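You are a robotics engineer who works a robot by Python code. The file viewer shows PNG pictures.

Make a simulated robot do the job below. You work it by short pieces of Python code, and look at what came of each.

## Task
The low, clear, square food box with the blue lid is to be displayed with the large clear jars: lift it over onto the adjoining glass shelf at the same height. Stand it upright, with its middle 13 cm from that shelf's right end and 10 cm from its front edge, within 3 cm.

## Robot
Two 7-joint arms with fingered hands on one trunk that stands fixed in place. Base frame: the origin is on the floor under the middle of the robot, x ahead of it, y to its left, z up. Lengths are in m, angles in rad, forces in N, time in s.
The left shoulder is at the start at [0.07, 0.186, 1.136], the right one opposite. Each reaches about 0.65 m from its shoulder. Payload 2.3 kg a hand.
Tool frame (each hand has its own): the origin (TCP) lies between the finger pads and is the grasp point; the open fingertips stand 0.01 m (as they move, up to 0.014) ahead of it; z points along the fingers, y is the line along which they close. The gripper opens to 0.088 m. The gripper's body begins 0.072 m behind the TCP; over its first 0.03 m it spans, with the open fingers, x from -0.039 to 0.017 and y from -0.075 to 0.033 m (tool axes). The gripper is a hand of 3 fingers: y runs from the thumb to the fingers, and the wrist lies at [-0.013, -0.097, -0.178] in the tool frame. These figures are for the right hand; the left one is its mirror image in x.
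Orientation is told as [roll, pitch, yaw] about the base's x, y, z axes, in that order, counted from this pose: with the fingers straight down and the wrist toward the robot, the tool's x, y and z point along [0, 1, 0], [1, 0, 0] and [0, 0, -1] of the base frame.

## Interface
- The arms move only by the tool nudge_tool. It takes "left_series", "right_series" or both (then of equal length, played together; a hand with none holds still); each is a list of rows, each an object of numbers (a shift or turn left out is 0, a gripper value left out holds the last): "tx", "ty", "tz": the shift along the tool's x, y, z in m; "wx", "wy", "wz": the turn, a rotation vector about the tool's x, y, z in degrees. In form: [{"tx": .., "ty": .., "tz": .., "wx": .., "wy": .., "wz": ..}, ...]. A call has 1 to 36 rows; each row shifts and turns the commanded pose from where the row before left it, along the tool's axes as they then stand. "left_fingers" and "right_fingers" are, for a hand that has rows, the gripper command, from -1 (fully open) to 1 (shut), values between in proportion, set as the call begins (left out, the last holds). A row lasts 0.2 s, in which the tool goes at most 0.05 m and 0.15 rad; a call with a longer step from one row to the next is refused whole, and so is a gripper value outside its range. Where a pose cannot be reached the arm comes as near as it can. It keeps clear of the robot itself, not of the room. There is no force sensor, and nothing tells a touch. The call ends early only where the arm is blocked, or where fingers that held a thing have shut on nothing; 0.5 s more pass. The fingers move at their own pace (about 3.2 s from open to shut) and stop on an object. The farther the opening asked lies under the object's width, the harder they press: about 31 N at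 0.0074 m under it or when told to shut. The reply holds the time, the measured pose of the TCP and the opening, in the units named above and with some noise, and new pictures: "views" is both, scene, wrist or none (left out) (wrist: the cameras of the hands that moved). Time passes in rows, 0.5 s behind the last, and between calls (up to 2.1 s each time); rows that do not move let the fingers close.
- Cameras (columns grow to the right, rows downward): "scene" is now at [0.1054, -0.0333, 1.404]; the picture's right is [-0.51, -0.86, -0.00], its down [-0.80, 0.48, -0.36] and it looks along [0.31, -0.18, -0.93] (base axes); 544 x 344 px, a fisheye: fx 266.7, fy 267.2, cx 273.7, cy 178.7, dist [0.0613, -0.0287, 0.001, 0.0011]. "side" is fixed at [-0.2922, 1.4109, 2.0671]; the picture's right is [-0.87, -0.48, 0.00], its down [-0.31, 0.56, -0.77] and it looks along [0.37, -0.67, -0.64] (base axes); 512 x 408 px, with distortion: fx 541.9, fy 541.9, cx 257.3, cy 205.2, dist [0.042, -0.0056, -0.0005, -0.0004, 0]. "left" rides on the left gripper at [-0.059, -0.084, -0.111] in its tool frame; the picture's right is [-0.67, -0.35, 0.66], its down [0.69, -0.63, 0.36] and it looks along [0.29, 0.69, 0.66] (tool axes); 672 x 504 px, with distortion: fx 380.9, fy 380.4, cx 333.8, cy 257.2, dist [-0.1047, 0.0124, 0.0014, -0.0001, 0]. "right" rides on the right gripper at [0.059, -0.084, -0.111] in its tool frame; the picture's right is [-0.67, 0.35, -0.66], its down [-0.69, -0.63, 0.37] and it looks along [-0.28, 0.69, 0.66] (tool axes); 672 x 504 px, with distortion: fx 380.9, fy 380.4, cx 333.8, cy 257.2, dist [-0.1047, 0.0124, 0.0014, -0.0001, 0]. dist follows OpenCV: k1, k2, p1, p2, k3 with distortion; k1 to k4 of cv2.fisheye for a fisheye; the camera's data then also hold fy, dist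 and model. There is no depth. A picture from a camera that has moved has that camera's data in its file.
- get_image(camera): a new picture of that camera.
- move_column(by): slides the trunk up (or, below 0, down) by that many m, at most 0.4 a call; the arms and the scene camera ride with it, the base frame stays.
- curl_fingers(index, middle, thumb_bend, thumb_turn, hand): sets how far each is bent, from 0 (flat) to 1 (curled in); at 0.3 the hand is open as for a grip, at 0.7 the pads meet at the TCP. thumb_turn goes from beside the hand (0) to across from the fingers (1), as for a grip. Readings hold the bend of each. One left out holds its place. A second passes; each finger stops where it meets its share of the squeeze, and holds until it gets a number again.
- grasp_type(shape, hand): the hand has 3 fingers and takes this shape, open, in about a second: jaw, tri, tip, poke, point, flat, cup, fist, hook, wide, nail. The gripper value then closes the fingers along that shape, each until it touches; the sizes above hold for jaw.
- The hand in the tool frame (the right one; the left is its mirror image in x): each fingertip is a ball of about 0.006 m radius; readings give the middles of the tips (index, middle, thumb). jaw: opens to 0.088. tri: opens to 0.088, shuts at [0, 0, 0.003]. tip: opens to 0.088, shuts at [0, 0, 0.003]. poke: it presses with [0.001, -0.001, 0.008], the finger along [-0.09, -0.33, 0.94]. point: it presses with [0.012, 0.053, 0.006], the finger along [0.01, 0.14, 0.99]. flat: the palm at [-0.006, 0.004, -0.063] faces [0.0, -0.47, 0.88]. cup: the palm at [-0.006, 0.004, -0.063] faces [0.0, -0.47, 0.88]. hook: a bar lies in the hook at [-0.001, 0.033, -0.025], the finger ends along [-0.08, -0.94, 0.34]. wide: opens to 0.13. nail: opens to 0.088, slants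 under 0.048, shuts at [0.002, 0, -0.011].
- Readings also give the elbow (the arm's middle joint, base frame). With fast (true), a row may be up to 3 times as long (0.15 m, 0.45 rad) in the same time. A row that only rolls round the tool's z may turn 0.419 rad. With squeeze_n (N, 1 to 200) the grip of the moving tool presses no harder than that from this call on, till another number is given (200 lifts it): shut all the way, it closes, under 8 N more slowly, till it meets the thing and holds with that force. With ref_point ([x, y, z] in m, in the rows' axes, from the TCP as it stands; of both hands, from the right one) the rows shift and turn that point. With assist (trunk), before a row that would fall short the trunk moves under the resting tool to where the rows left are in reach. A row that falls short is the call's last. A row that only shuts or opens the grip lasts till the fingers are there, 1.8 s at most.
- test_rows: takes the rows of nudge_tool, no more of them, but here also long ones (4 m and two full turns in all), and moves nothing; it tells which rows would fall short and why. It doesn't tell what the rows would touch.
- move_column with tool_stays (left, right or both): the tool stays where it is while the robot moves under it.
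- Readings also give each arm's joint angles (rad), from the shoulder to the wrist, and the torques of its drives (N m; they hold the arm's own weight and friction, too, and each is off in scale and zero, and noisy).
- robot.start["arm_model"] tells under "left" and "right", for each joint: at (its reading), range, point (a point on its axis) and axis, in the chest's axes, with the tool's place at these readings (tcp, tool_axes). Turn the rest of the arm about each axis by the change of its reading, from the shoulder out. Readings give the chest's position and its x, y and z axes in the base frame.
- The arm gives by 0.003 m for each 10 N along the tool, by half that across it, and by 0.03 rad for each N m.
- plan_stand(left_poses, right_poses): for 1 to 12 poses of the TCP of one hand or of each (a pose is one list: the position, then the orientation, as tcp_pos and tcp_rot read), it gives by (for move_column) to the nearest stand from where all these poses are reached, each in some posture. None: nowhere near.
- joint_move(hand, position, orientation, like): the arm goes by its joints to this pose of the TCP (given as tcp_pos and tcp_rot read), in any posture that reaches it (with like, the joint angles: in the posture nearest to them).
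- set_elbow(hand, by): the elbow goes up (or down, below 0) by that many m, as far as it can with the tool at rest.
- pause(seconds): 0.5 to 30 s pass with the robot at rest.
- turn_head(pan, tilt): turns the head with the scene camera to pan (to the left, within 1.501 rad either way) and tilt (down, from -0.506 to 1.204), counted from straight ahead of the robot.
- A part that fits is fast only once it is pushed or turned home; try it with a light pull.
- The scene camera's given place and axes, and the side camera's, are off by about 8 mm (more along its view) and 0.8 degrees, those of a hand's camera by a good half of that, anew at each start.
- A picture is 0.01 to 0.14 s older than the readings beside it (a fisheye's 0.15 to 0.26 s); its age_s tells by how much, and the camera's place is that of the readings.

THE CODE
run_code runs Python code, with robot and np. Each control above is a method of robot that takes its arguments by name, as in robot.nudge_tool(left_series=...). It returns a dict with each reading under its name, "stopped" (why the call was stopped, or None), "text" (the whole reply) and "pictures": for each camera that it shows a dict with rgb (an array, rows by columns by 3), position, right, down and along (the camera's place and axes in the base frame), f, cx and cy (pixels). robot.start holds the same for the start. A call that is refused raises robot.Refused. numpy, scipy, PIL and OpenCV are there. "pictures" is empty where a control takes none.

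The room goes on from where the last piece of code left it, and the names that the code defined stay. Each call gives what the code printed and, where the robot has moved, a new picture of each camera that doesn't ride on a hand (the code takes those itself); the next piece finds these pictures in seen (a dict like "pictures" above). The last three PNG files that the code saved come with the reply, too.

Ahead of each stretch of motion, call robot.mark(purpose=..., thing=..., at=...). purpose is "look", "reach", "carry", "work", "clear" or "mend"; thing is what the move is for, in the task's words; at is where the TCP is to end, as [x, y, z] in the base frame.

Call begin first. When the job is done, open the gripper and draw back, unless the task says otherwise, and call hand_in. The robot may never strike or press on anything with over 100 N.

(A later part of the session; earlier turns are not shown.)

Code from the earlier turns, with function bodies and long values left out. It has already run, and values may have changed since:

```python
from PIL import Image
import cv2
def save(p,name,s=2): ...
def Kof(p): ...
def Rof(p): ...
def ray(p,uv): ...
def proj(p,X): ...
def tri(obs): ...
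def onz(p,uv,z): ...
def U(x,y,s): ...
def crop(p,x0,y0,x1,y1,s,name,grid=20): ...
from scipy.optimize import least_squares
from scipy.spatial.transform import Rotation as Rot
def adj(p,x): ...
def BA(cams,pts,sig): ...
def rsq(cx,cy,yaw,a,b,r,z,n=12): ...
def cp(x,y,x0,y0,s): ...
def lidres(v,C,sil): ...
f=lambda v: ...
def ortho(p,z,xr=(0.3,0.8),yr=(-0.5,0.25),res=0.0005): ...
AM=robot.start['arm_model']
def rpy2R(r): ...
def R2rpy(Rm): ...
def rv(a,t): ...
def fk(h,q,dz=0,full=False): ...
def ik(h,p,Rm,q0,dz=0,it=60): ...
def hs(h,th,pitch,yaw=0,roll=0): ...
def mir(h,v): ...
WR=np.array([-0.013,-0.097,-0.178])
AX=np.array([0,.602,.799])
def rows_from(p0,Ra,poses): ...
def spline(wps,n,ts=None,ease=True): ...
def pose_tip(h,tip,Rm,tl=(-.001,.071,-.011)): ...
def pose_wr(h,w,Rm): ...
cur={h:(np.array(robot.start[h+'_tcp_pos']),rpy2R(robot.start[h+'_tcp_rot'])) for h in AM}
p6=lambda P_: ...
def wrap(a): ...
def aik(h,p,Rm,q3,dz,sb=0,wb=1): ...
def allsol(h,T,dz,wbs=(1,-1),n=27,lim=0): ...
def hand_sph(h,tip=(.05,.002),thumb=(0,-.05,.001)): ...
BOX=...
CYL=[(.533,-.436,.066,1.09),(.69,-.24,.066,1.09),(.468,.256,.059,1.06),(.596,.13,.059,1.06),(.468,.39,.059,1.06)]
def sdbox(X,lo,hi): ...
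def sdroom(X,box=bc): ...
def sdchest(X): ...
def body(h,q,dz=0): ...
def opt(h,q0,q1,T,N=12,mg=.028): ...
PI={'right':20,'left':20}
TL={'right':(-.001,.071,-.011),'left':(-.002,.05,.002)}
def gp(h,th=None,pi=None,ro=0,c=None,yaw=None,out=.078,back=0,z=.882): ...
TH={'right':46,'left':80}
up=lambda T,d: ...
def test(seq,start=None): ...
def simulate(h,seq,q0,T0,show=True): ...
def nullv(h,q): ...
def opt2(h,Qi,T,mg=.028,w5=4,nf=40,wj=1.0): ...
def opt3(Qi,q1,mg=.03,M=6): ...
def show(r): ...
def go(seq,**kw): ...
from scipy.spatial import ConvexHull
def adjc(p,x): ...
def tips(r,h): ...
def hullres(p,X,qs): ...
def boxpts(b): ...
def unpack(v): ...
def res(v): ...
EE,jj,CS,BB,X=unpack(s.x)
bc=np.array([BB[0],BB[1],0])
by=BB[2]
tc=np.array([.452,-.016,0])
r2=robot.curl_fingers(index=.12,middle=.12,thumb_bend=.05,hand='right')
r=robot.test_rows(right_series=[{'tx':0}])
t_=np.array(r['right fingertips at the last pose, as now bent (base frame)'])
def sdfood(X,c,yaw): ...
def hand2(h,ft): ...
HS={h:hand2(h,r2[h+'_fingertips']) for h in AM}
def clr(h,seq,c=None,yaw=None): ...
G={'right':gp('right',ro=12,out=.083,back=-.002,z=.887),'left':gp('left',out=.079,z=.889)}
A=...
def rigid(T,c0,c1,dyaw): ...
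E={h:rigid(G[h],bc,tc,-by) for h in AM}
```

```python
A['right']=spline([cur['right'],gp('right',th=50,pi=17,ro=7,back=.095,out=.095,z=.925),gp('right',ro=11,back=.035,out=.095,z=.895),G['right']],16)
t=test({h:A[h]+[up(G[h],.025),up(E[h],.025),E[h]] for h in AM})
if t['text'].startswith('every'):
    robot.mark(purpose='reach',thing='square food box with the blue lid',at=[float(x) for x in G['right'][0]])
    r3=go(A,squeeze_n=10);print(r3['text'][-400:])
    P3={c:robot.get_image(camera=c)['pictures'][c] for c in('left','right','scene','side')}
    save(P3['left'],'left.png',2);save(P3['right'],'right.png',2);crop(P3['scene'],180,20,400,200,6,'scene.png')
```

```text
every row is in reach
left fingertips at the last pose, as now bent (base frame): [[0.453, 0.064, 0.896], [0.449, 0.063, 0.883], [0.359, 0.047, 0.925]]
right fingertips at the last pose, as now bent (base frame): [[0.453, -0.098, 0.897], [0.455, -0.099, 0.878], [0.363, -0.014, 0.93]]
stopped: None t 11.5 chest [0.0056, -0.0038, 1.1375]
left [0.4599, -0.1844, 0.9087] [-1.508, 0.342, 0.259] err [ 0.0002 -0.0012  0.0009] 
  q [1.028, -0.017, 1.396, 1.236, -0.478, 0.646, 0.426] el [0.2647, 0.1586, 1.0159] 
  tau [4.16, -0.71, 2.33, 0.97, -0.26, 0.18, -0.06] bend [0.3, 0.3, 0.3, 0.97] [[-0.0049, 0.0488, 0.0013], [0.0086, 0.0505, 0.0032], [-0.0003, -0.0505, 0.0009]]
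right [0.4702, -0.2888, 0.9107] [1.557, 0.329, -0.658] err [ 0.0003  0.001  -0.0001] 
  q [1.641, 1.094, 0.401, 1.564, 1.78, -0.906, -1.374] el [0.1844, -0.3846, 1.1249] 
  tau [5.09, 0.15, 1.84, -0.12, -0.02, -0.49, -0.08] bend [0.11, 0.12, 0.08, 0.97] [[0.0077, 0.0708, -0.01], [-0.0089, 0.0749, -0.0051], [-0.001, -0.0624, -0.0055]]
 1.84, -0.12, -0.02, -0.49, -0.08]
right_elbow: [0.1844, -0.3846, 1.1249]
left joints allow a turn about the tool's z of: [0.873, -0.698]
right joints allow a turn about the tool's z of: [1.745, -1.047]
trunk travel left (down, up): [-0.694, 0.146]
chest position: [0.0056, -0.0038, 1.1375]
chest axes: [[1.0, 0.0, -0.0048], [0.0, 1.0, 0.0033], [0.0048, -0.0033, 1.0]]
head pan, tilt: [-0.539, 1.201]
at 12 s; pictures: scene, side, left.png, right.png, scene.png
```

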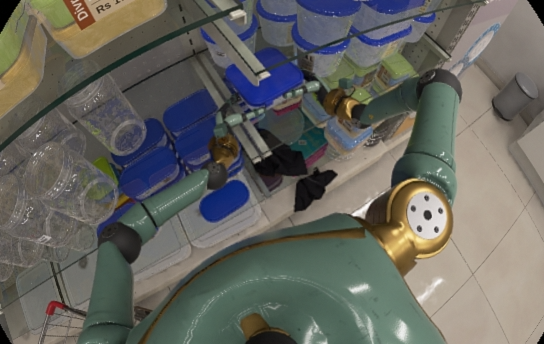

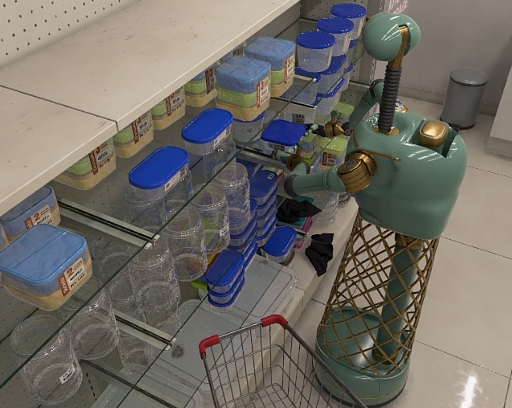

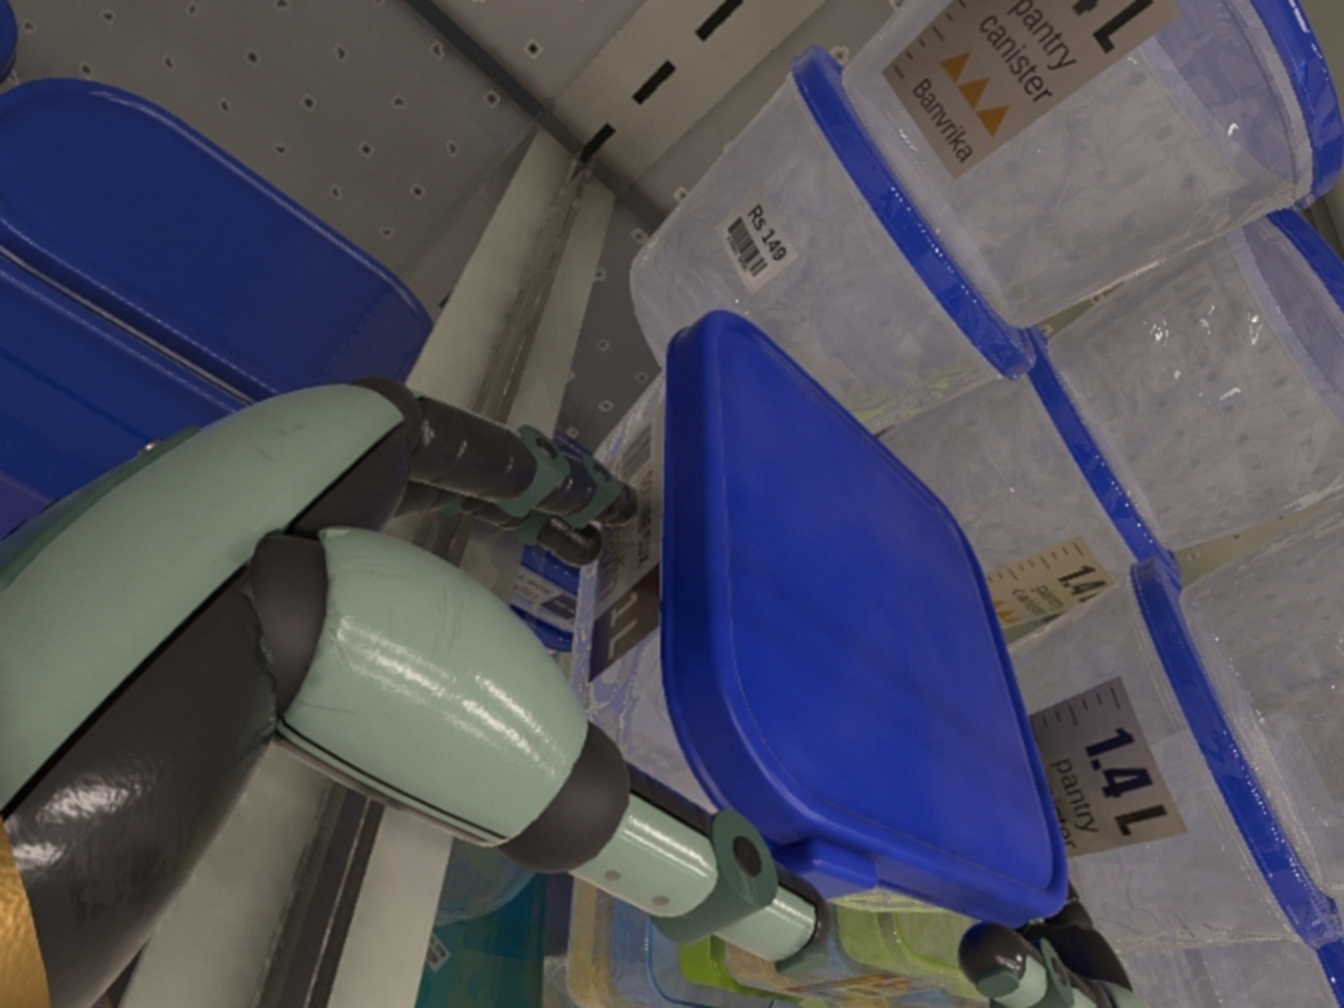

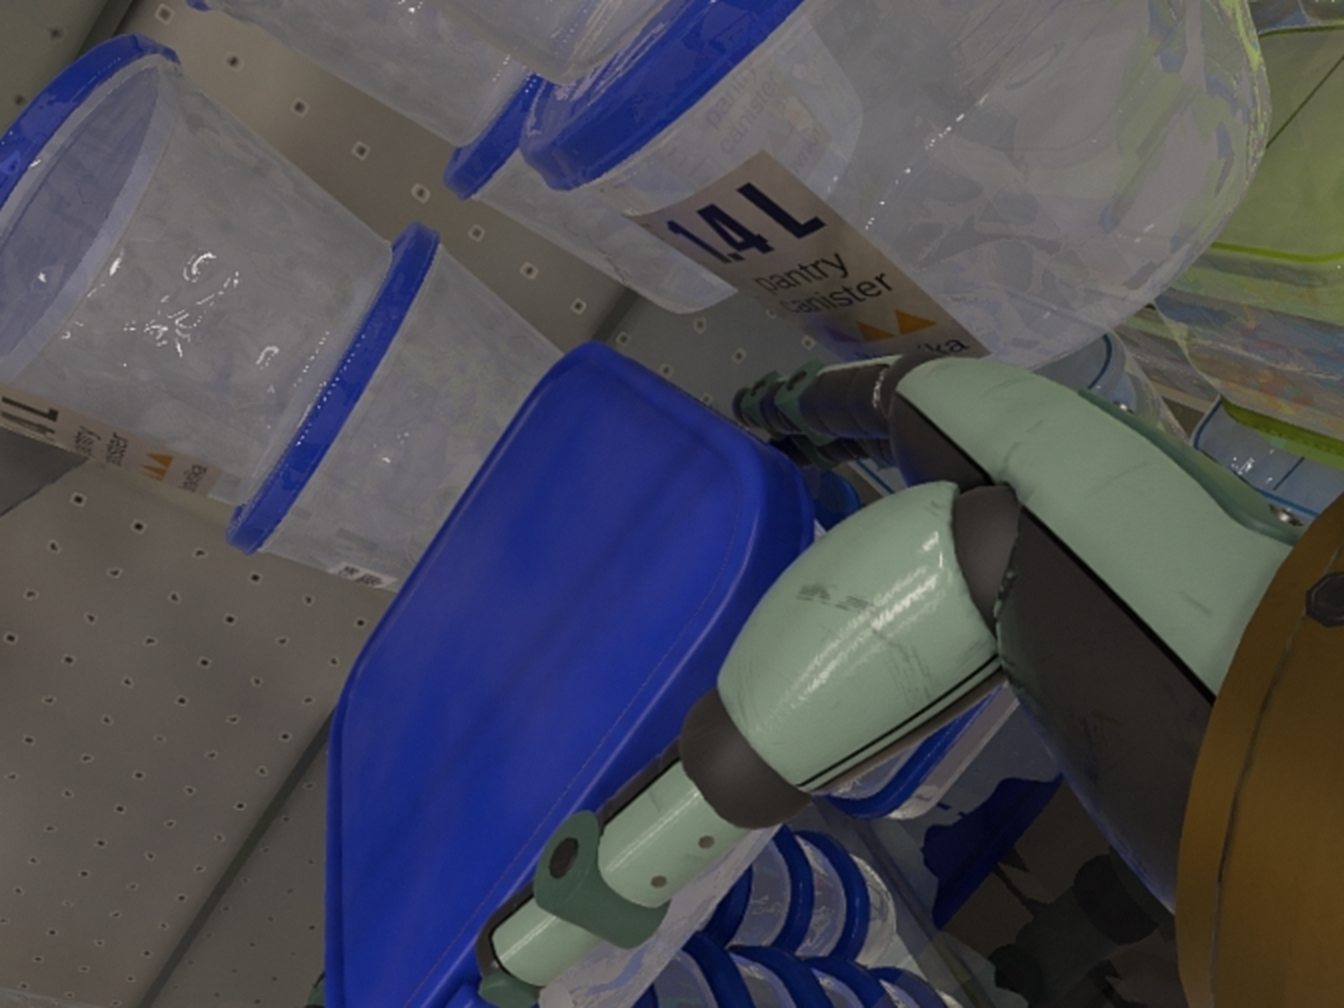

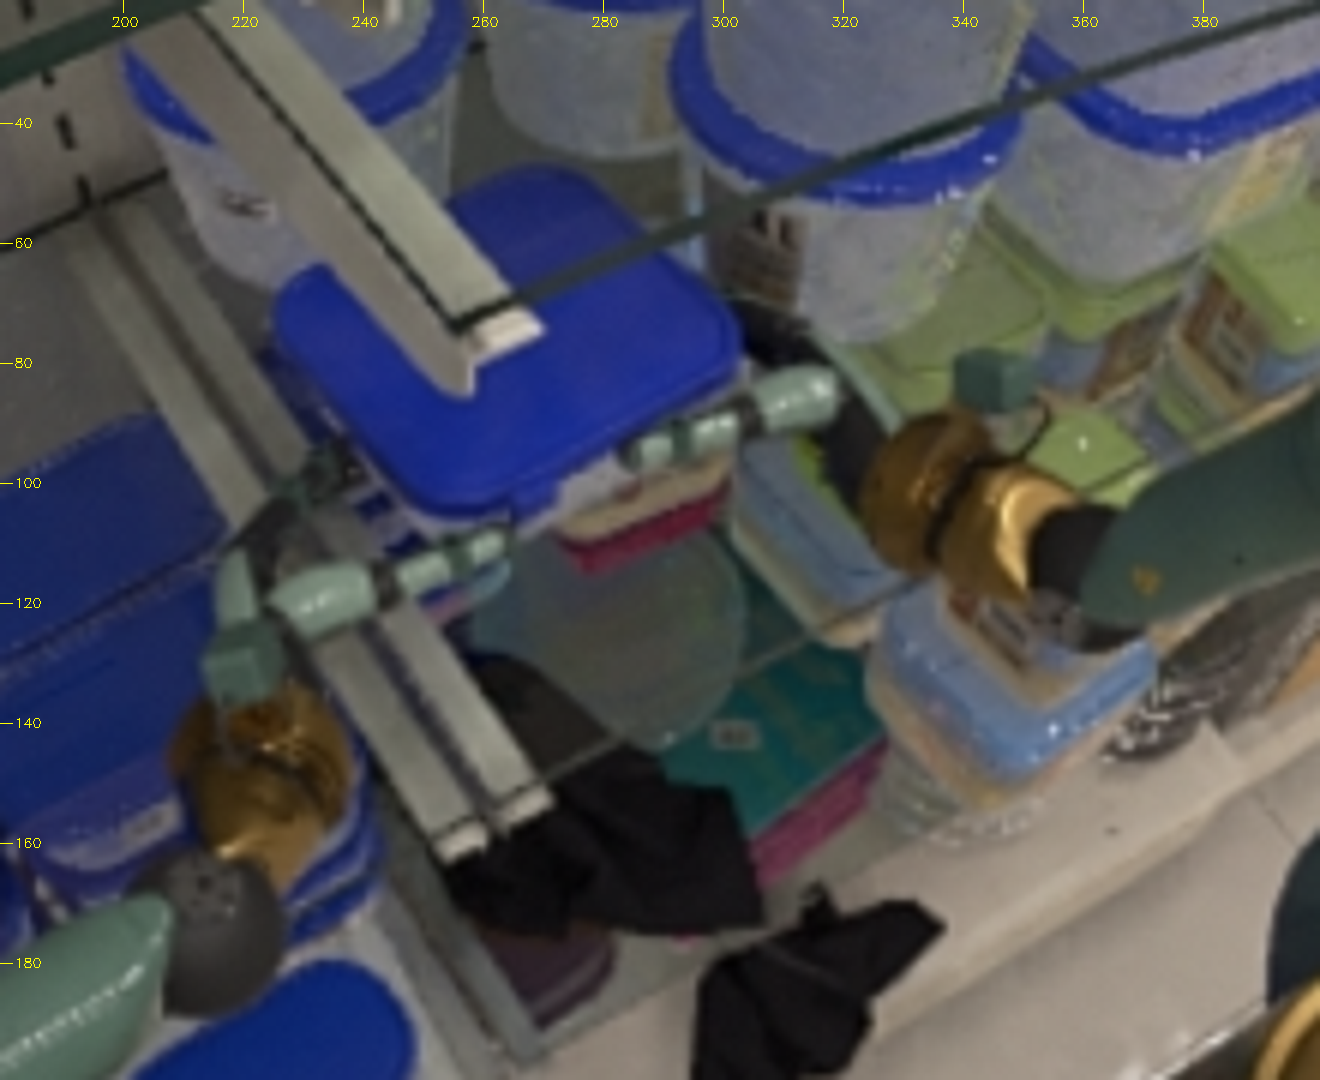

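```python
print(allsol('right',E['right'],0,wbs=(-1,),n=18).round(2))
t=test({h:[up(G[h],.025),up(E[h],.025),E[h]] for h in AM})
if t['text'].startswith('every'):
    r4=robot.curl_fingers(index=.36,middle=.36,hand='right');show(r4)
    P4={c:robot.get_image(camera=c)['pictures'][c] for c in('left','right','scene','side')}
    save(P4['left'],'left.png',2);save(P4['right'],'right.png',2);crop(P4['scene'],180,20,400,200,6,'scene.png')
    print(tips(r4,'left').round(4),tips(r4,'right').round(4))
```

```text
[[ 1.52  0.18  0.45  2.09  2.85 -1.75 -1.91  0.02  0.3  -0.22  1.11]
 [ 1.32  0.47  0.75  2.09  2.62 -1.6  -2.25  0.24  0.27 -0.28  1.07]
 [ 1.08  0.63  1.05  2.09  2.49 -1.44 -2.48  0.37  0.24 -0.31  1.03]
 [ 0.83  0.71  1.35  2.09  2.41 -1.3  -2.66  0.34  0.2  -0.32  1.01]
 [ 0.57  0.73  1.65  2.09  2.36 -1.15 -2.82  0.18  0.17 -0.32  0.98]
 [ 0.32  0.68  1.95  2.09  2.34 -1.   -2.99  0.01  0.14 -0.31  0.96]
 [-0.15  0.35  2.55  2.09  2.46 -0.6   2.71  0.02  0.05 -0.25  0.92]]
every row is in reach
left fingertips at the last pose, as now bent (base frame): [[0.453, 0.064, 0.896], [0.449, 0.063, 0.883], [0.359, 0.047, 0.925]]
right fingertips at the last pose, as now bent (base frame): [[0.454, -0.103, 0.895], [0.456, -0.099, 0.878], [0.361, -0.014, 0.93]]
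stopped: None t 12.8 chest [0.0053, -0.0038, 1.1375]
left [0.4605, -0.1809, 0.9076] [-1.505, 0.339, 0.266] err [ 0.0008  0.0023 -0.0002] 
  q [1.028, -0.012, 1.395, 1.243, -0.473, 0.654, 0.422] el [0.2648, 0.1605, 1.0152] 
  tau [4.14, -2.38, 2.12, 1.78, -0.32, -0.69, -0.16] bend [0.29, 0.29, 0.3, 0.97] [[-0.0046, 0.0503, 0.0018], [0.0088, 0.0506, 0.0035], [-0.0003, -0.0505, 0.0009]]
right [0.4697, -0.291, 0.9107] [1.553, 0.33, -0.666] err [-0.0002 -0.0012 -0.0001] 
  q [1.642, 1.1, 0.4, 1.566, 1.785, -0.904, -1.379] el [0.1811, -0.385, 1.1224] 
  tau [4.78, -1.98, 2.58, 1.2, -0.92, -0.56, -0.12] bend [0.31, 0.26, 0.07, 0.97] [[0.0062, 0.051, 0.001], [-0.009, 0.0545, 0.0029], [-0.001, -0.0624, -0.0055]]
[[ 0.5083 -0.1701  0.8951]
 [ 0.5044 -0.172   0.8823]
 [ 0.4149 -0.1943  0.9246]] [[ 0.5099 -0.3212  0.9   ]
 [ 0.5096 -0.3189  0.8845]
 [ 0.4196 -0.2587  0.9301]]
at 13 s; pictures: scene, side, left.png, right.png, scene.png
```

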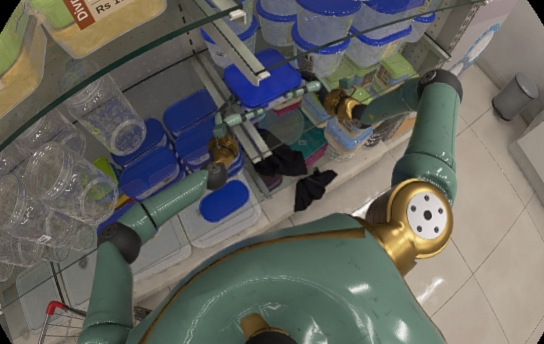

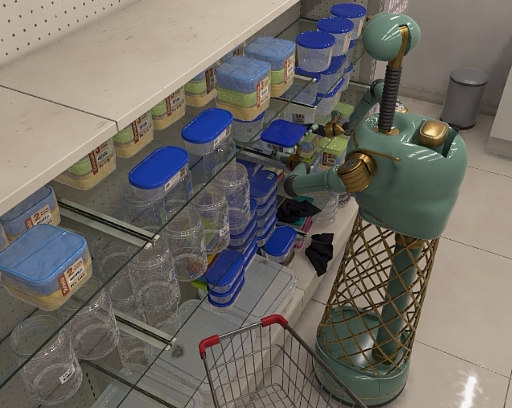

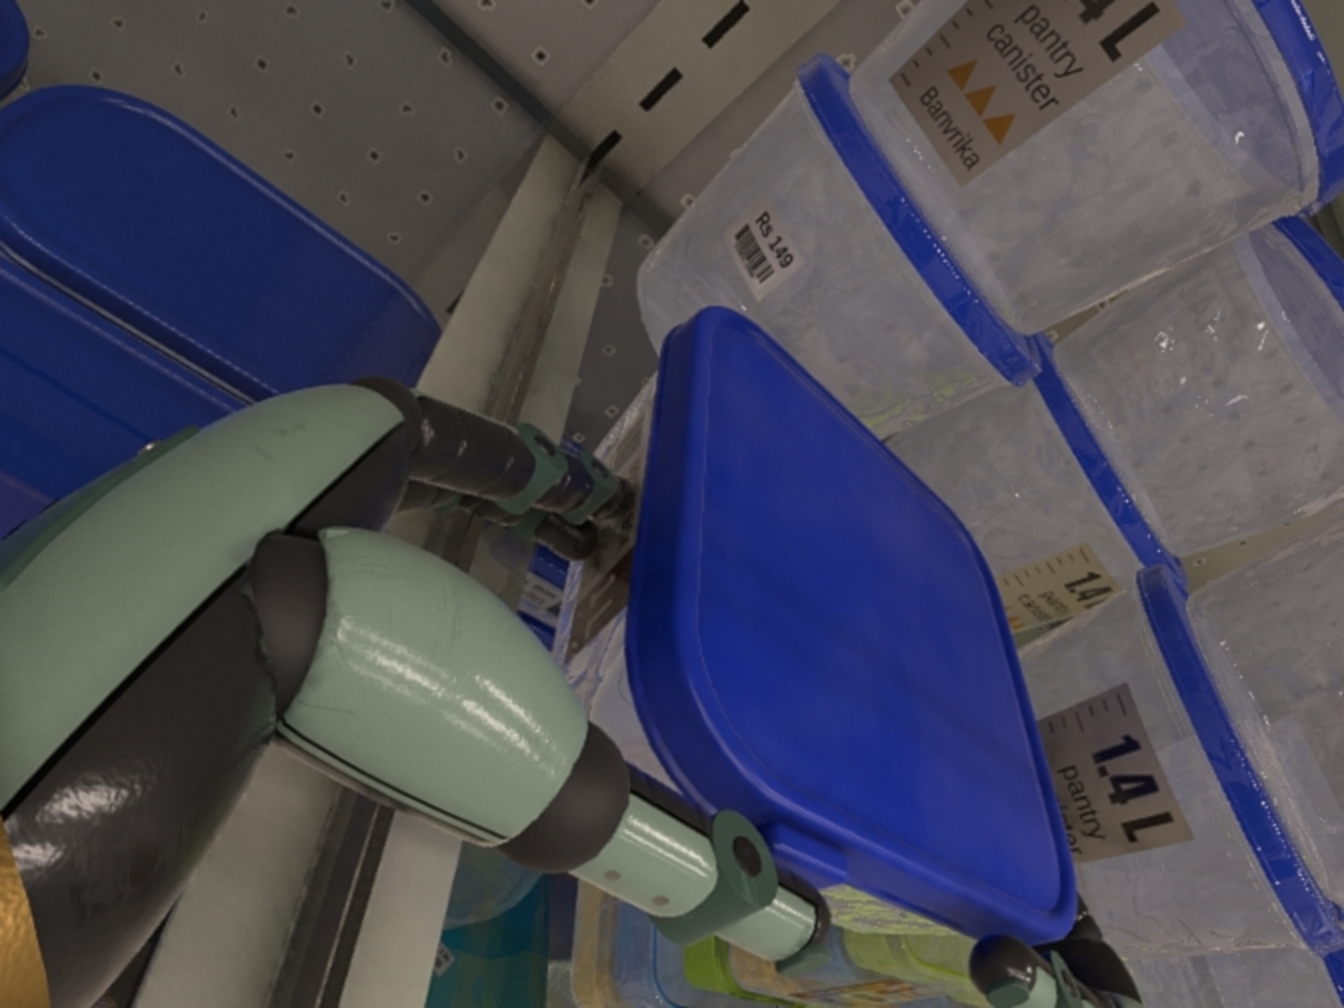

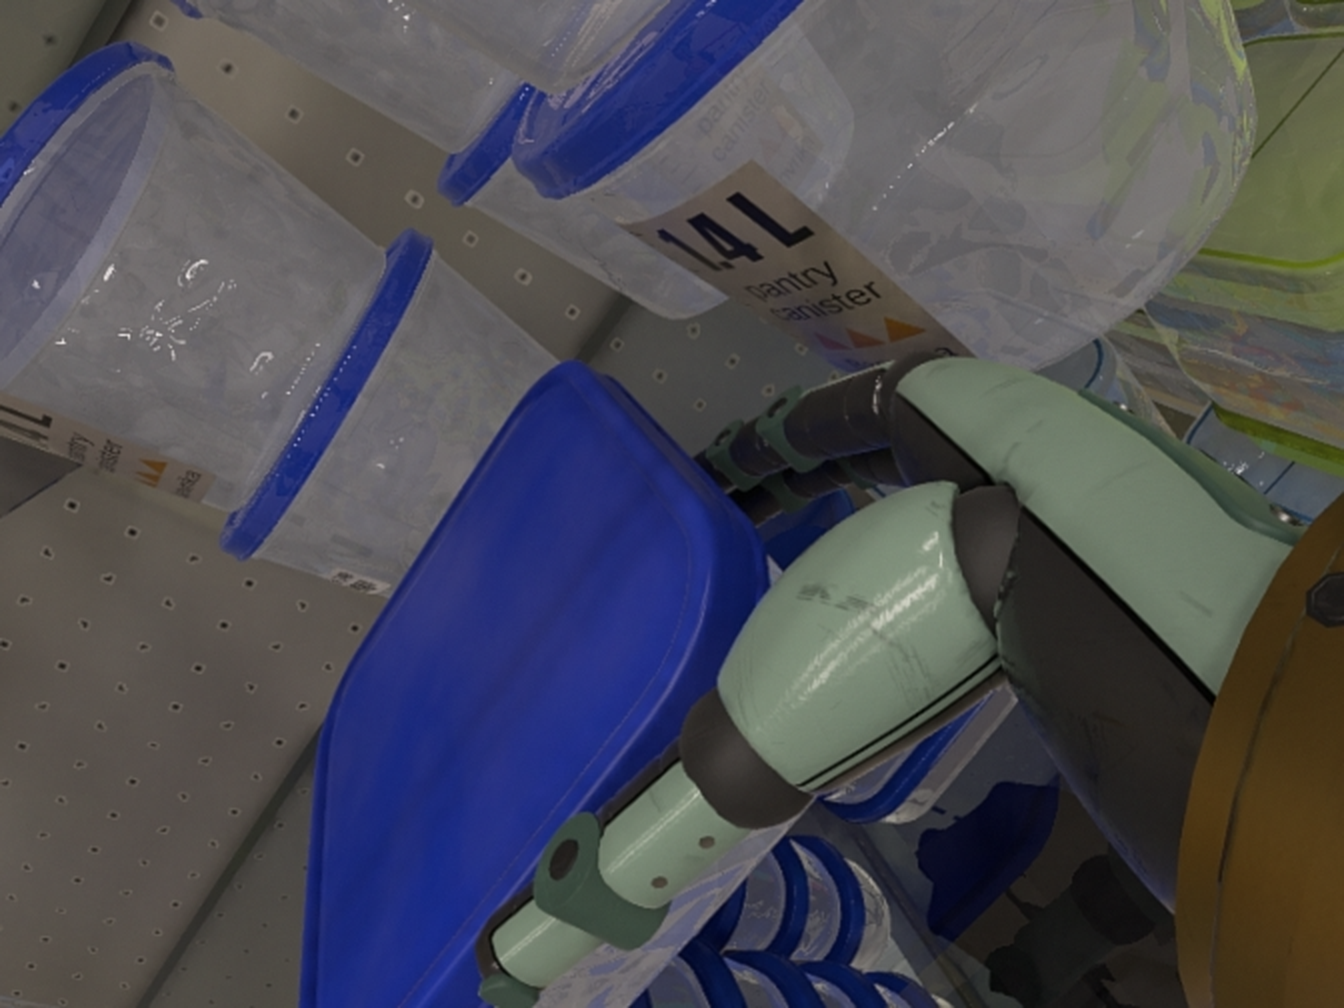

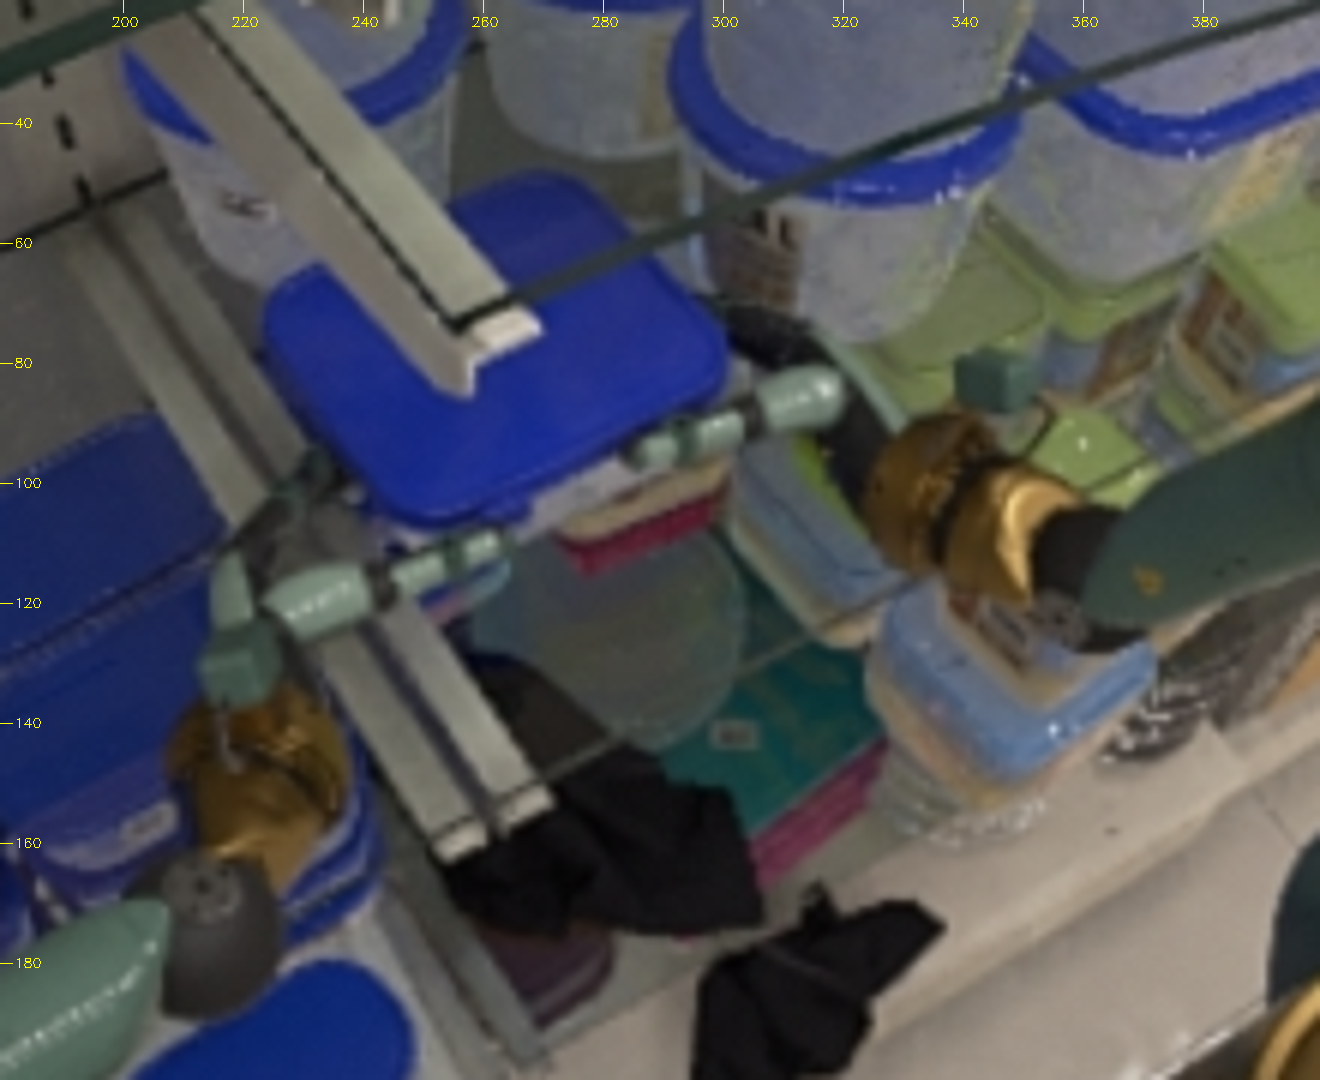

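```python
from scipy.ndimage import map_coordinates
CK={'left':'l','right':'r','scene':'s','side':'d'}
def cal(Pd): return {c:adjc(Pd[c],EE[CK[c]]) for c in Pd}
LID0=boxpts(np.r_[0,0,0,BB[3:]])[0]-[0,0,.893]
def lidX(v): return LID0@Rot.from_euler('xyz',v[3:]).as_matrix().T+v[:3]
def fitbox(Pd,v0,name='fit.png'):
    cs=cal(Pd);v=np.array(v0,float)
    for w in(.012,.006,.003):
        obs={}
        for c,p in cs.items():
            a=p['rgb'].astype(float);bl=(a[...,2]-(a[...,0]+a[...,1])/2)/(a.sum(2)/3+10)
            u=proj(p,lidX(v));H=ConvexHull(u);poly=u[np.r_[H.vertices,H.vertices[0]]];sL=np.r_[0,np.cumsum(np.linalg.norm(np.diff(poly,axis=0),axis=1))]
            W=max(2.5,w*p['f']/np.linalg.norm(v[:3]-p['position']));o=[]
            for s_ in np.linspace(0,sL[-1],70,endpoint=False):
                i=np.searchsorted(sL,s_,'right')-1;d=(poly[i+1]-poly[i])/(sL[i+1]-sL[i]);q=poly[i]+d*(s_-sL[i]);n=np.array([d[1],-d[0]])
                if not(W<q[0]<a.shape[1]-W and W<q[1]<a.shape[0]-W):continue
                ts=np.arange(-W,W,.25);pr=map_coordinates(bl,(q[:,None]+n[:,None]*ts)[::-1],order=1)
                if pr[:3].mean()>.6 and pr[-3:].mean()<.3:
                    k=np.argmax(pr<(pr[:3].mean()*.4+pr[-3:].mean()*.6));o.append(q+n*ts[k])
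            if len(o)>3:obs[c]=o
        s=least_squares(lambda v:np.concatenate([hullres(cs[c],lidX(v),obs[c]) for c in obs]),v,loss='cauchy',x_scale=.01);v=s.x
    print('box',v.round(4),'median px',np.median(np.abs(s.fun)).round(2),{c:len(obs[c]) for c in obs})
    ims=[]
    for c,p in cs.items():
        a=np.zeros((504,672,3),np.uint8);a[:p['rgb'].shape[0],:p['rgb'].shape[1]]=p['rgb'];u=proj(p,lidX(v));cv2.polylines(a,[np.round(u[ConvexHull(u).vertices]).astype(np.int32)],True,(255,255,0),1);ims.append(a)
    while len(ims)<4:ims.append(ims[0]*0)
    Image.fromarray(np.vstack([np.hstack(ims[:2]),np.hstack(ims[2:])])).save(name);return v
v3=fitbox(P3,[*bc[:2],.893,0,0,by]);v4=fitbox(P4,[.508,-.245,.893,0,0,.02])
snap=lambda:{c:robot.get_image(camera=c)['pictures'][c] for c in('left','right','scene','side')}
c4=np.array([v4[0],v4[1],0]);E={h:rigid(G[h],c4,tc+[0,.002,0],-v4[5]) for h in AM}
robot.mark(purpose='carry',thing='square food box with the blue lid',at=[float(x) for x in E['right'][0]])
r5=go({h:[up(G[h],d) for d in(.004,.012,.022,.029)] for h in AM})
P5=snap();v5=fitbox(P5,v4+[0,0,.029,0,0,0])
```

```text
box [ 0.5105 -0.2527  0.8919 -0.0003 -0.0031  0.0664] median px 0.47 {'left': 62, 'right': 36, 'scene': 45, 'side': 70}
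box [ 0.5064 -0.246   0.8935 -0.0235 -0.0049  0.0012] median px 0.49 {'left': 57, 'right': 34, 'scene': 46, 'side': 70}
stopped: None t 14.2 chest [0.0056, -0.0039, 1.1375]
left [0.4615, -0.1806, 0.937] [-1.5, 0.343, 0.273] err [0.0018 0.0026 0.0002] 
  q [1.121, 0.023, 1.388, 1.372, -0.328, 0.726, 0.347] el [0.2746, 0.1679, 1.0343] 
  tau [4.65, -3.51, 2.92, 1.93, -0.49, -1.12, -0.19] bend [0.31, 0.3, 0.3, 0.97] [[-0.0047, 0.0491, 0.0018], [0.0084, 0.0502, 0.0032], [-0.0003, -0.0505, 0.0009]]
right [0.4697, -0.2924, 0.9379] [1.549, 0.33, -0.672] err [-0.0002 -0.0026 -0.0019] 
  q [1.831, 1.199, 0.353, 1.681, 1.761, -0.777, -1.426] el [0.1623, -0.3944, 1.1373] 
  tau [4.7, -3.31, 2.95, 1.82, -1.25, -0.47, -0.04] bend [0.32, 0.28, 0.06, 0.97] [[0.0054, 0.049, 0.0021], [-0.0102, 0.052, 0.0036], [-0.0008, -0.0639, -0.0052]]
box [ 0.505  -0.2443  0.9236 -0.0243 -0.0021  0.0006] median px 0.39 {'left': 59, 'right': 37, 'scene': 48, 'side': 58}
at 14 s; pictures: scene, side, fit.png
```

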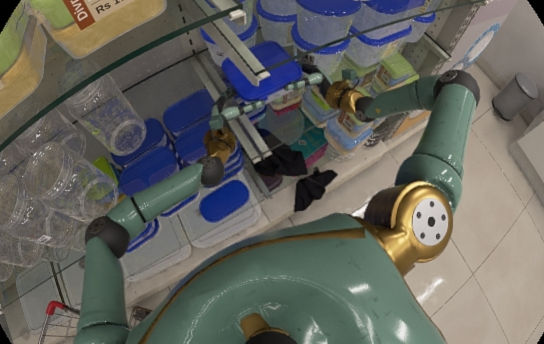

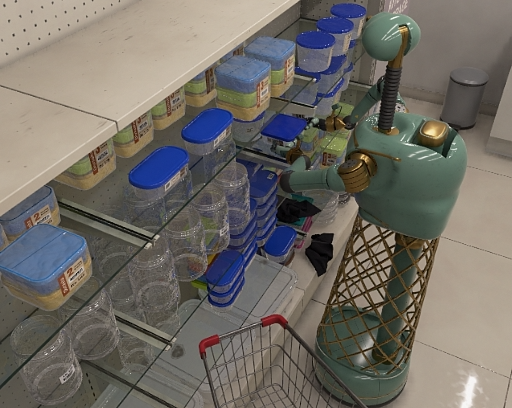

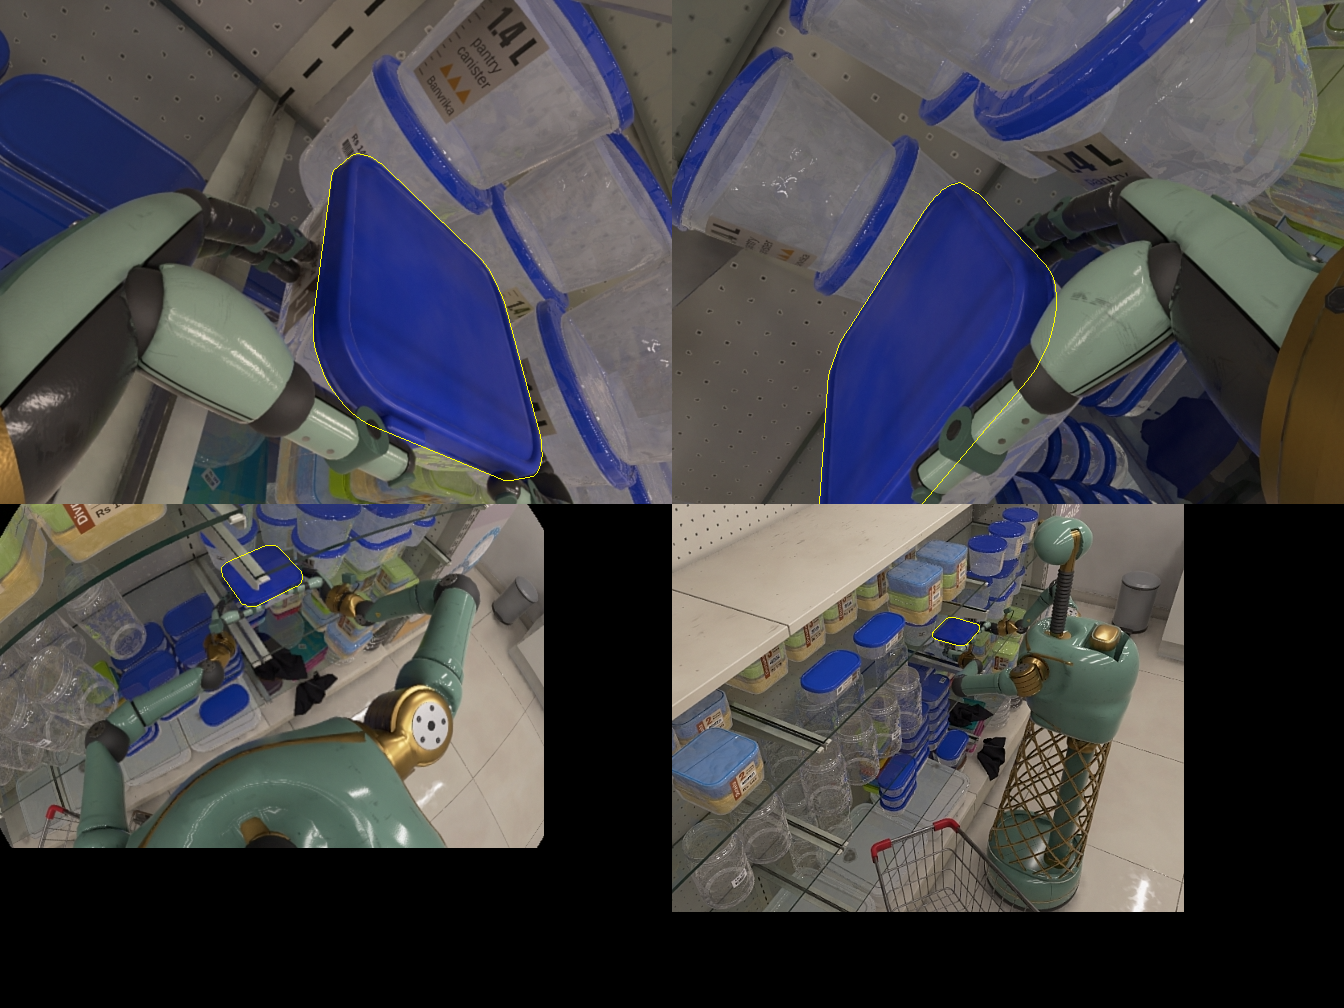

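```python
print('corner',onz(CS['L'],(609.5,249.5),.863),onz(CS['L'],(617.5,243),.863),onz(CS['R1'],cp(180,903,290,80,4),.863),onz(CS['R'],cp(175,783,0,190,5),.863))
print('front edge',onz(CS['L'],(540,310),.863),onz(CS['L'],U(610,992,2),.863),onz(CS['R1'],U(520,562,2),.863))
c5=v5[:3].copy();cT=np.array([.452,-.013,.8915]);H5=dict(cur)
def held(h,c,u):
    Rr=Rot.from_rotvec(-v5[3:]*u).as_matrix();return c+Rr@(H5[h][0]-c5),Rr@H5[h][1]
sm=lambda u:(lambda u:u*u*(3-2*u))(np.clip(u,0,1))
N=20;CY={h:[] for h in AM}
for i in range(1,N+1):
    a=sm(i/16);b=sm((i-12)/8);c=np.r_[c5[:2]+(cT-c5)[:2]*a,c5[2]+(cT-c5)[2]*b]
    for h in AM:CY[h].append(held(h,c,a))
HS={h:hand2(h,r5[h+'_fingertips']) for h in AM}
for h in AM:clr(h,CY[h][1::2],c=np.array([5,5,0]))
t=test(CY)
```

```text
corner [ 0.3522 -0.1435  0.863 ] [ 0.3518 -0.1532  0.863 ] [ 0.3514 -0.1461  0.863 ] [ 0.3519 -0.1436  0.863 ]
front edge [ 0.3516 -0.053   0.863 ] [0.3484 0.3265 0.863 ] [ 0.3513 -0.0446  0.863 ]
left [ 0.457 -0.173  0.937] room 0.043 (20) box 6.715 (9) chest 0.124
left [ 0.451 -0.147  0.937] room 0.043 (20) box 6.699 (9) chest 0.118
left [ 0.443 -0.11   0.937] room 0.043 (20) box 6.677 (9) chest 0.109
left [ 0.433 -0.068  0.938] room 0.044 (20) box 6.652 (9) chest 0.105
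left [ 0.424 -0.025  0.938] room 0.044 (20) box 6.628 (9) chest 0.108
left [0.415 0.012 0.938] room 0.044 (20) box 6.606 (9) chest 0.117
left [0.409 0.038 0.933] room 0.039 (20) box 6.591 (9) chest 0.126
left [0.407 0.048 0.922] room 0.028 (20) box 6.586 (9) chest 0.131
left [0.407 0.048 0.911] room 0.017 (20) box 6.586 (9) chest 0.132
left [0.407 0.048 0.906] room 0.012 (20) box 6.586 (9) chest 0.133
right [ 0.468 -0.28   0.94 ] room 0.036 (9) box 6.851 (20) chest 0.261
right [ 0.462 -0.254  0.94 ] room 0.044 (20) box 6.835 (20) chest 0.236
right [ 0.453 -0.217  0.939] room 0.044 (20) box 6.812 (20) chest 0.202
right [ 0.443 -0.174  0.939] room 0.043 (20) box 6.787 (20) chest 0.163
right [ 0.434 -0.132  0.939] room 0.041 (27) box 6.761 (20) chest 0.126
right [ 0.425 -0.095  0.939] room 0.043 (20) box 6.739 (20) chest 0.095
right [ 0.419 -0.069  0.934] room 0.037 (20) box 6.723 (20) chest 0.075
right [ 0.417 -0.059  0.923] room 0.026 (20) box 6.717 (20) chest 0.069
right [ 0.417 -0.059  0.912] room 0.015 (20) box 6.717 (20) chest 0.071
right [ 0.417 -0.059  0.907] room 0.010 (20) box 6.717 (20) chest 0.073
every row is in reach
left fingertips at the last pose, as now bent (base frame): [[0.453, 0.059, 0.895], [0.449, 0.058, 0.881], [0.361, 0.036, 0.923]]
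right fingertips at the last pose, as now bent (base frame): [[0.456, -0.086, 0.895], [0.455, -0.083, 0.879], [0.366, -0.025, 0.927]]
at 14 s; pictures: scene, side
```

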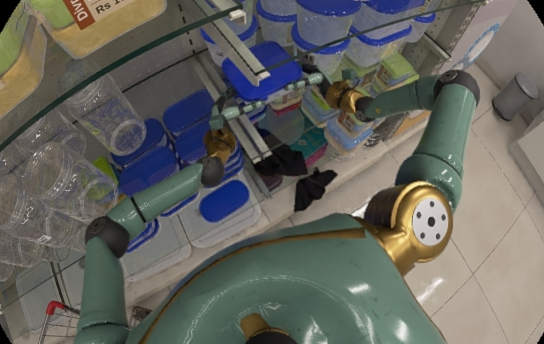

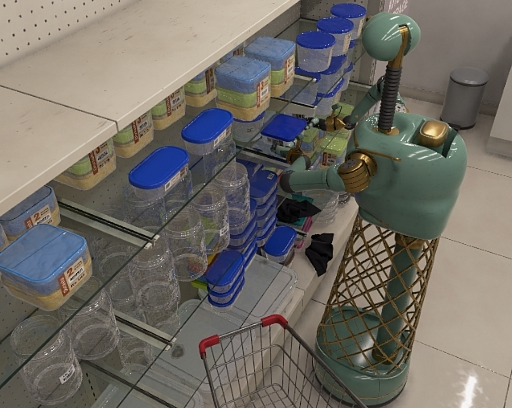

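```python
robot.mark(purpose='carry',thing='square food box with the blue lid',at=[float(x) for x in CY['right'][-1][0]])
r6=go(CY)
P6=snap();v6=fitbox(P6,[*cT,0,0,0])
```

```text
stopped: None t 18.7 chest [0.0051, 0.0006, 1.1377]
left [0.4072, 0.0537, 0.9061] [-1.481, 0.338, 0.277] err [ 0.0004  0.006  -0.0002] 
  q [0.906, 0.99, 1.431, 1.998, -0.927, 0.496, 0.651] el [0.1801, 0.3667, 1.0453] 
  tau [2.9, -1.4, 2.25, 2.23, -0.46, -0.85, -0.18] bend [0.35, 0.3, 0.3, 0.97] [[-0.0049, 0.0443, 0.0029], [0.0084, 0.0502, 0.0032], [-0.0003, -0.0505, 0.0009]]
right [0.4175, -0.06, 0.9074] [1.567, 0.346, -0.666] err [ 0.0005 -0.0011  0.0008] 
  q [1.356, 0.532, 0.691, 2.065, 2.543, -1.491, -2.176] el [0.2649, -0.2916, 1.0745] 
  tau [4.76, -3.27, 2.45, 1.98, -1.29, 1.11, -0.09] bend [0.3, 0.28, 0.04, 0.97] [[0.006, 0.0495, 0.0016], [-0.0084, 0.0522, 0.0035], [-0.0008, -0.0639, -0.0052]]
box [ 0.4509 -0.0125  0.8925  0.0091 -0.006   0.0527] median px 0.48 {'left': 55, 'right': 35, 'scene': 25, 'side': 59}
at 19 s; pictures: scene, side, fit.png
```

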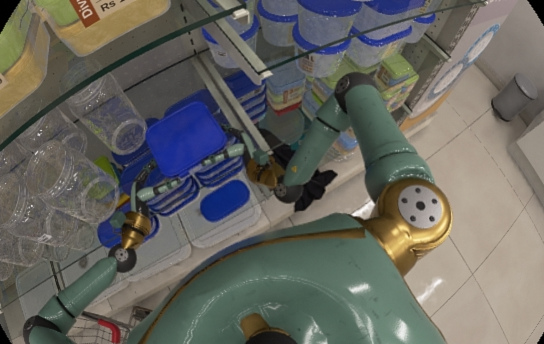

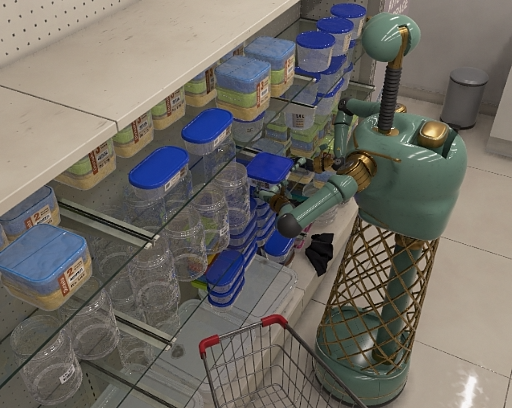

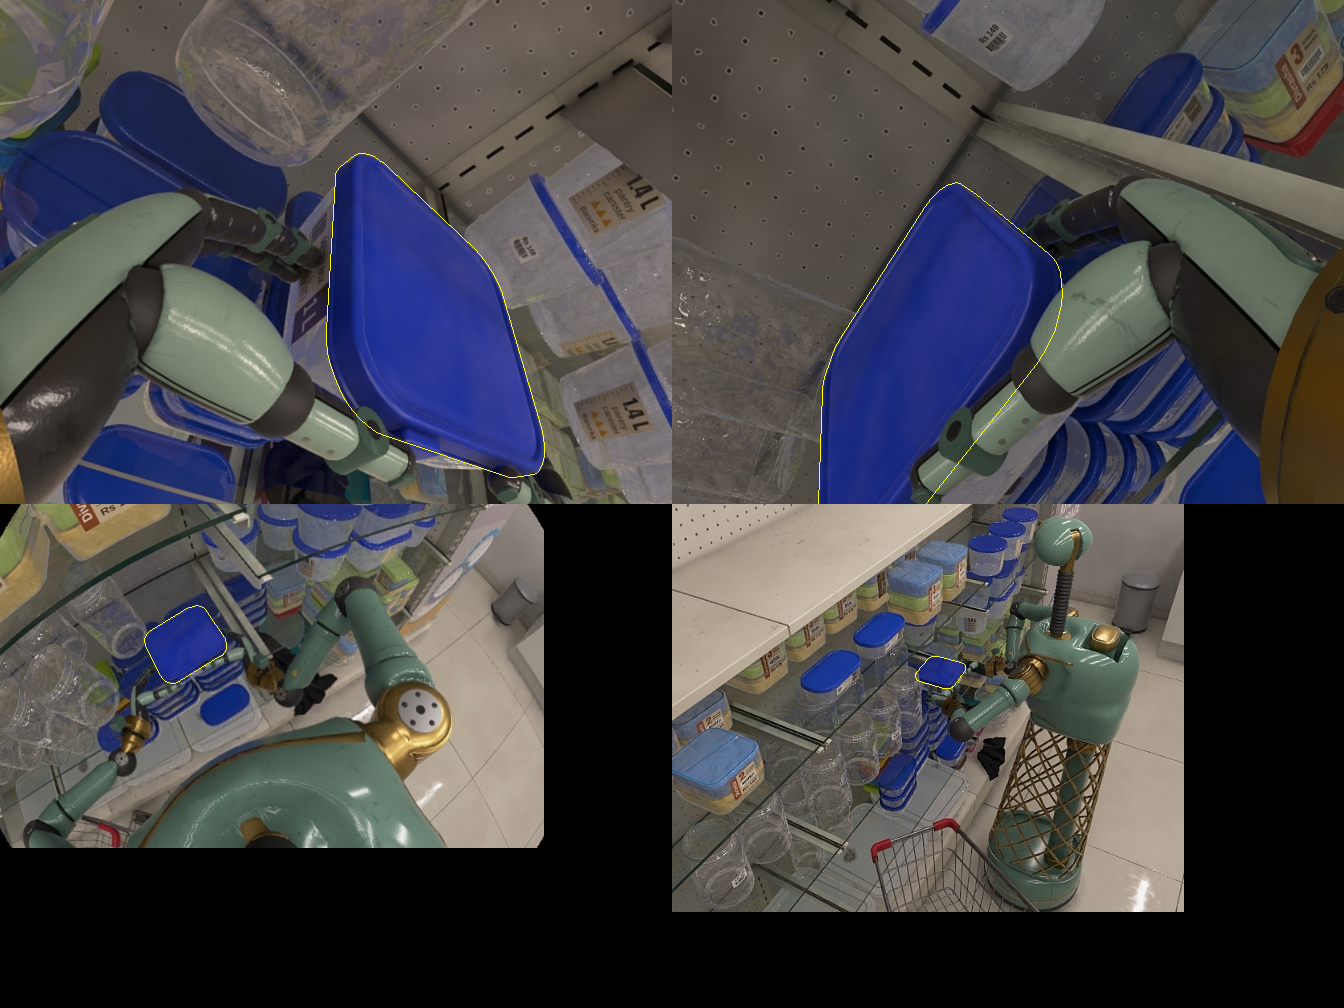

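```python
sh=lambda T,d:(T[0]+np.array(d),T[1])
RT={'left':spline([cur['left'],sh(cur['left'],[-.006,.02,.004]),sh(cur['left'],[-.095,.05,.03])],8),
    'right':spline([cur['right'],sh(cur['right'],[-.008,-.018,.004]),sh(cur['right'],[-.085,-.07,.03])],8)}
robot.mark(purpose='clear',thing='square food box with the blue lid',at=[float(x) for x in RT['right'][-1][0]])
r7=robot.curl_fingers(index=.12,middle=.12,hand='right');show(r7)
P7=snap();v7=fitbox(P7,v6+[0,-.004,0,0,0,0])
HS={h:hand2(h,r7[h+'_fingertips']) for h in AM}
for h in AM:clr(h,RT[h],c=np.r_[v7[:2],0],yaw=v7[5])
t=test(RT)
```

```text
stopped: None t 20.7 chest [0.0054, 0.0006, 1.1376]
left [0.4061, 0.0493, 0.9059] [-1.484, 0.339, 0.266] err [-0.0007  0.0016 -0.0004] 
  q [0.908, 0.983, 1.433, 1.993, -0.934, 0.485, 0.656] el [0.1835, 0.3683, 1.0465] 
  tau [2.86, 1.0, 2.35, 1.0, -0.18, 0.28, -0.04] bend [0.31, 0.3, 0.33, 0.97] [[-0.0054, 0.0494, 0.0025], [0.0084, 0.0502, 0.0032], [-0.0003, -0.0505, 0.0009]]
right [0.4169, -0.0577, 0.9078] [1.572, 0.352, -0.656] err [-0.0001  0.0012  0.0012] 
  q [1.358, 0.534, 0.689, 2.063, 2.536, -1.477, -2.168] el [0.2639, -0.2911, 1.0756] 
  tau [5.18, -0.07, 1.93, 0.72, -0.46, -0.36, -0.05] bend [0.11, 0.12, 0.06, 0.97] [[0.0083, 0.0705, -0.0091], [-0.0088, 0.076, -0.0042], [-0.0008, -0.0639, -0.0052]]
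box [ 0.4505 -0.0206  0.8922 -0.0008 -0.0153  0.1495] median px 0.67 {'left': 56, 'right': 37, 'scene': 23, 'side': 60}
left [0.405 0.058 0.908] room 0.014 (20) box 0.010 (14) chest 0.138
left [0.4   0.069 0.911] room 0.017 (20) box 0.018 (14) chest 0.141
left [0.391 0.077 0.915] room 0.021 (20) box 0.025 (14) chest 0.140
left [0.378 0.085 0.919] room 0.025 (20) box 0.034 (14) chest 0.136
left [0.362 0.091 0.924] room 0.030 (20) box 0.042 (14) chest 0.129
left [0.343 0.095 0.929] room 0.035 (20) box 0.049 (14) chest 0.117
left [0.326 0.097 0.933] room 0.039 (20) box 0.054 (14) chest 0.105
left [0.312 0.098 0.936] room 0.042 (20) box 0.060 (14) chest 0.096
right [ 0.413 -0.068  0.909] room 0.005 (20) box 0.009 (26) chest 0.075
right [ 0.407 -0.079  0.911] room 0.008 (20) box 0.018 (26) chest 0.076
right [ 0.398 -0.091  0.915] room 0.012 (20) box 0.029 (26) chest 0.075
right [ 0.386 -0.103  0.92 ] room 0.016 (20) box 0.044 (26) chest 0.074
right [ 0.372 -0.113  0.925] room 0.021 (20) box 0.051 (20) chest 0.072
right [ 0.357 -0.121  0.929] room 0.026 (20) box 0.057 (20) chest 0.069
right [ 0.343 -0.126  0.933] room 0.030 (20) box 0.063 (20) chest 0.066
right [ 0.332 -0.129  0.937] room 0.033 (20) box 0.068 (20) chest 0.063
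every row is in reach
left fingertips at the last pose, as now bent (base frame): [[0.358, 0.109, 0.925], [0.354, 0.108, 0.911], [0.266, 0.085, 0.953]]
right fingertips at the last pose, as now bent (base frame): [[0.381, -0.177, 0.92], [0.383, -0.172, 0.902], [0.281, -0.095, 0.957]]
at 21 s; pictures: scene, side, fit.png
```

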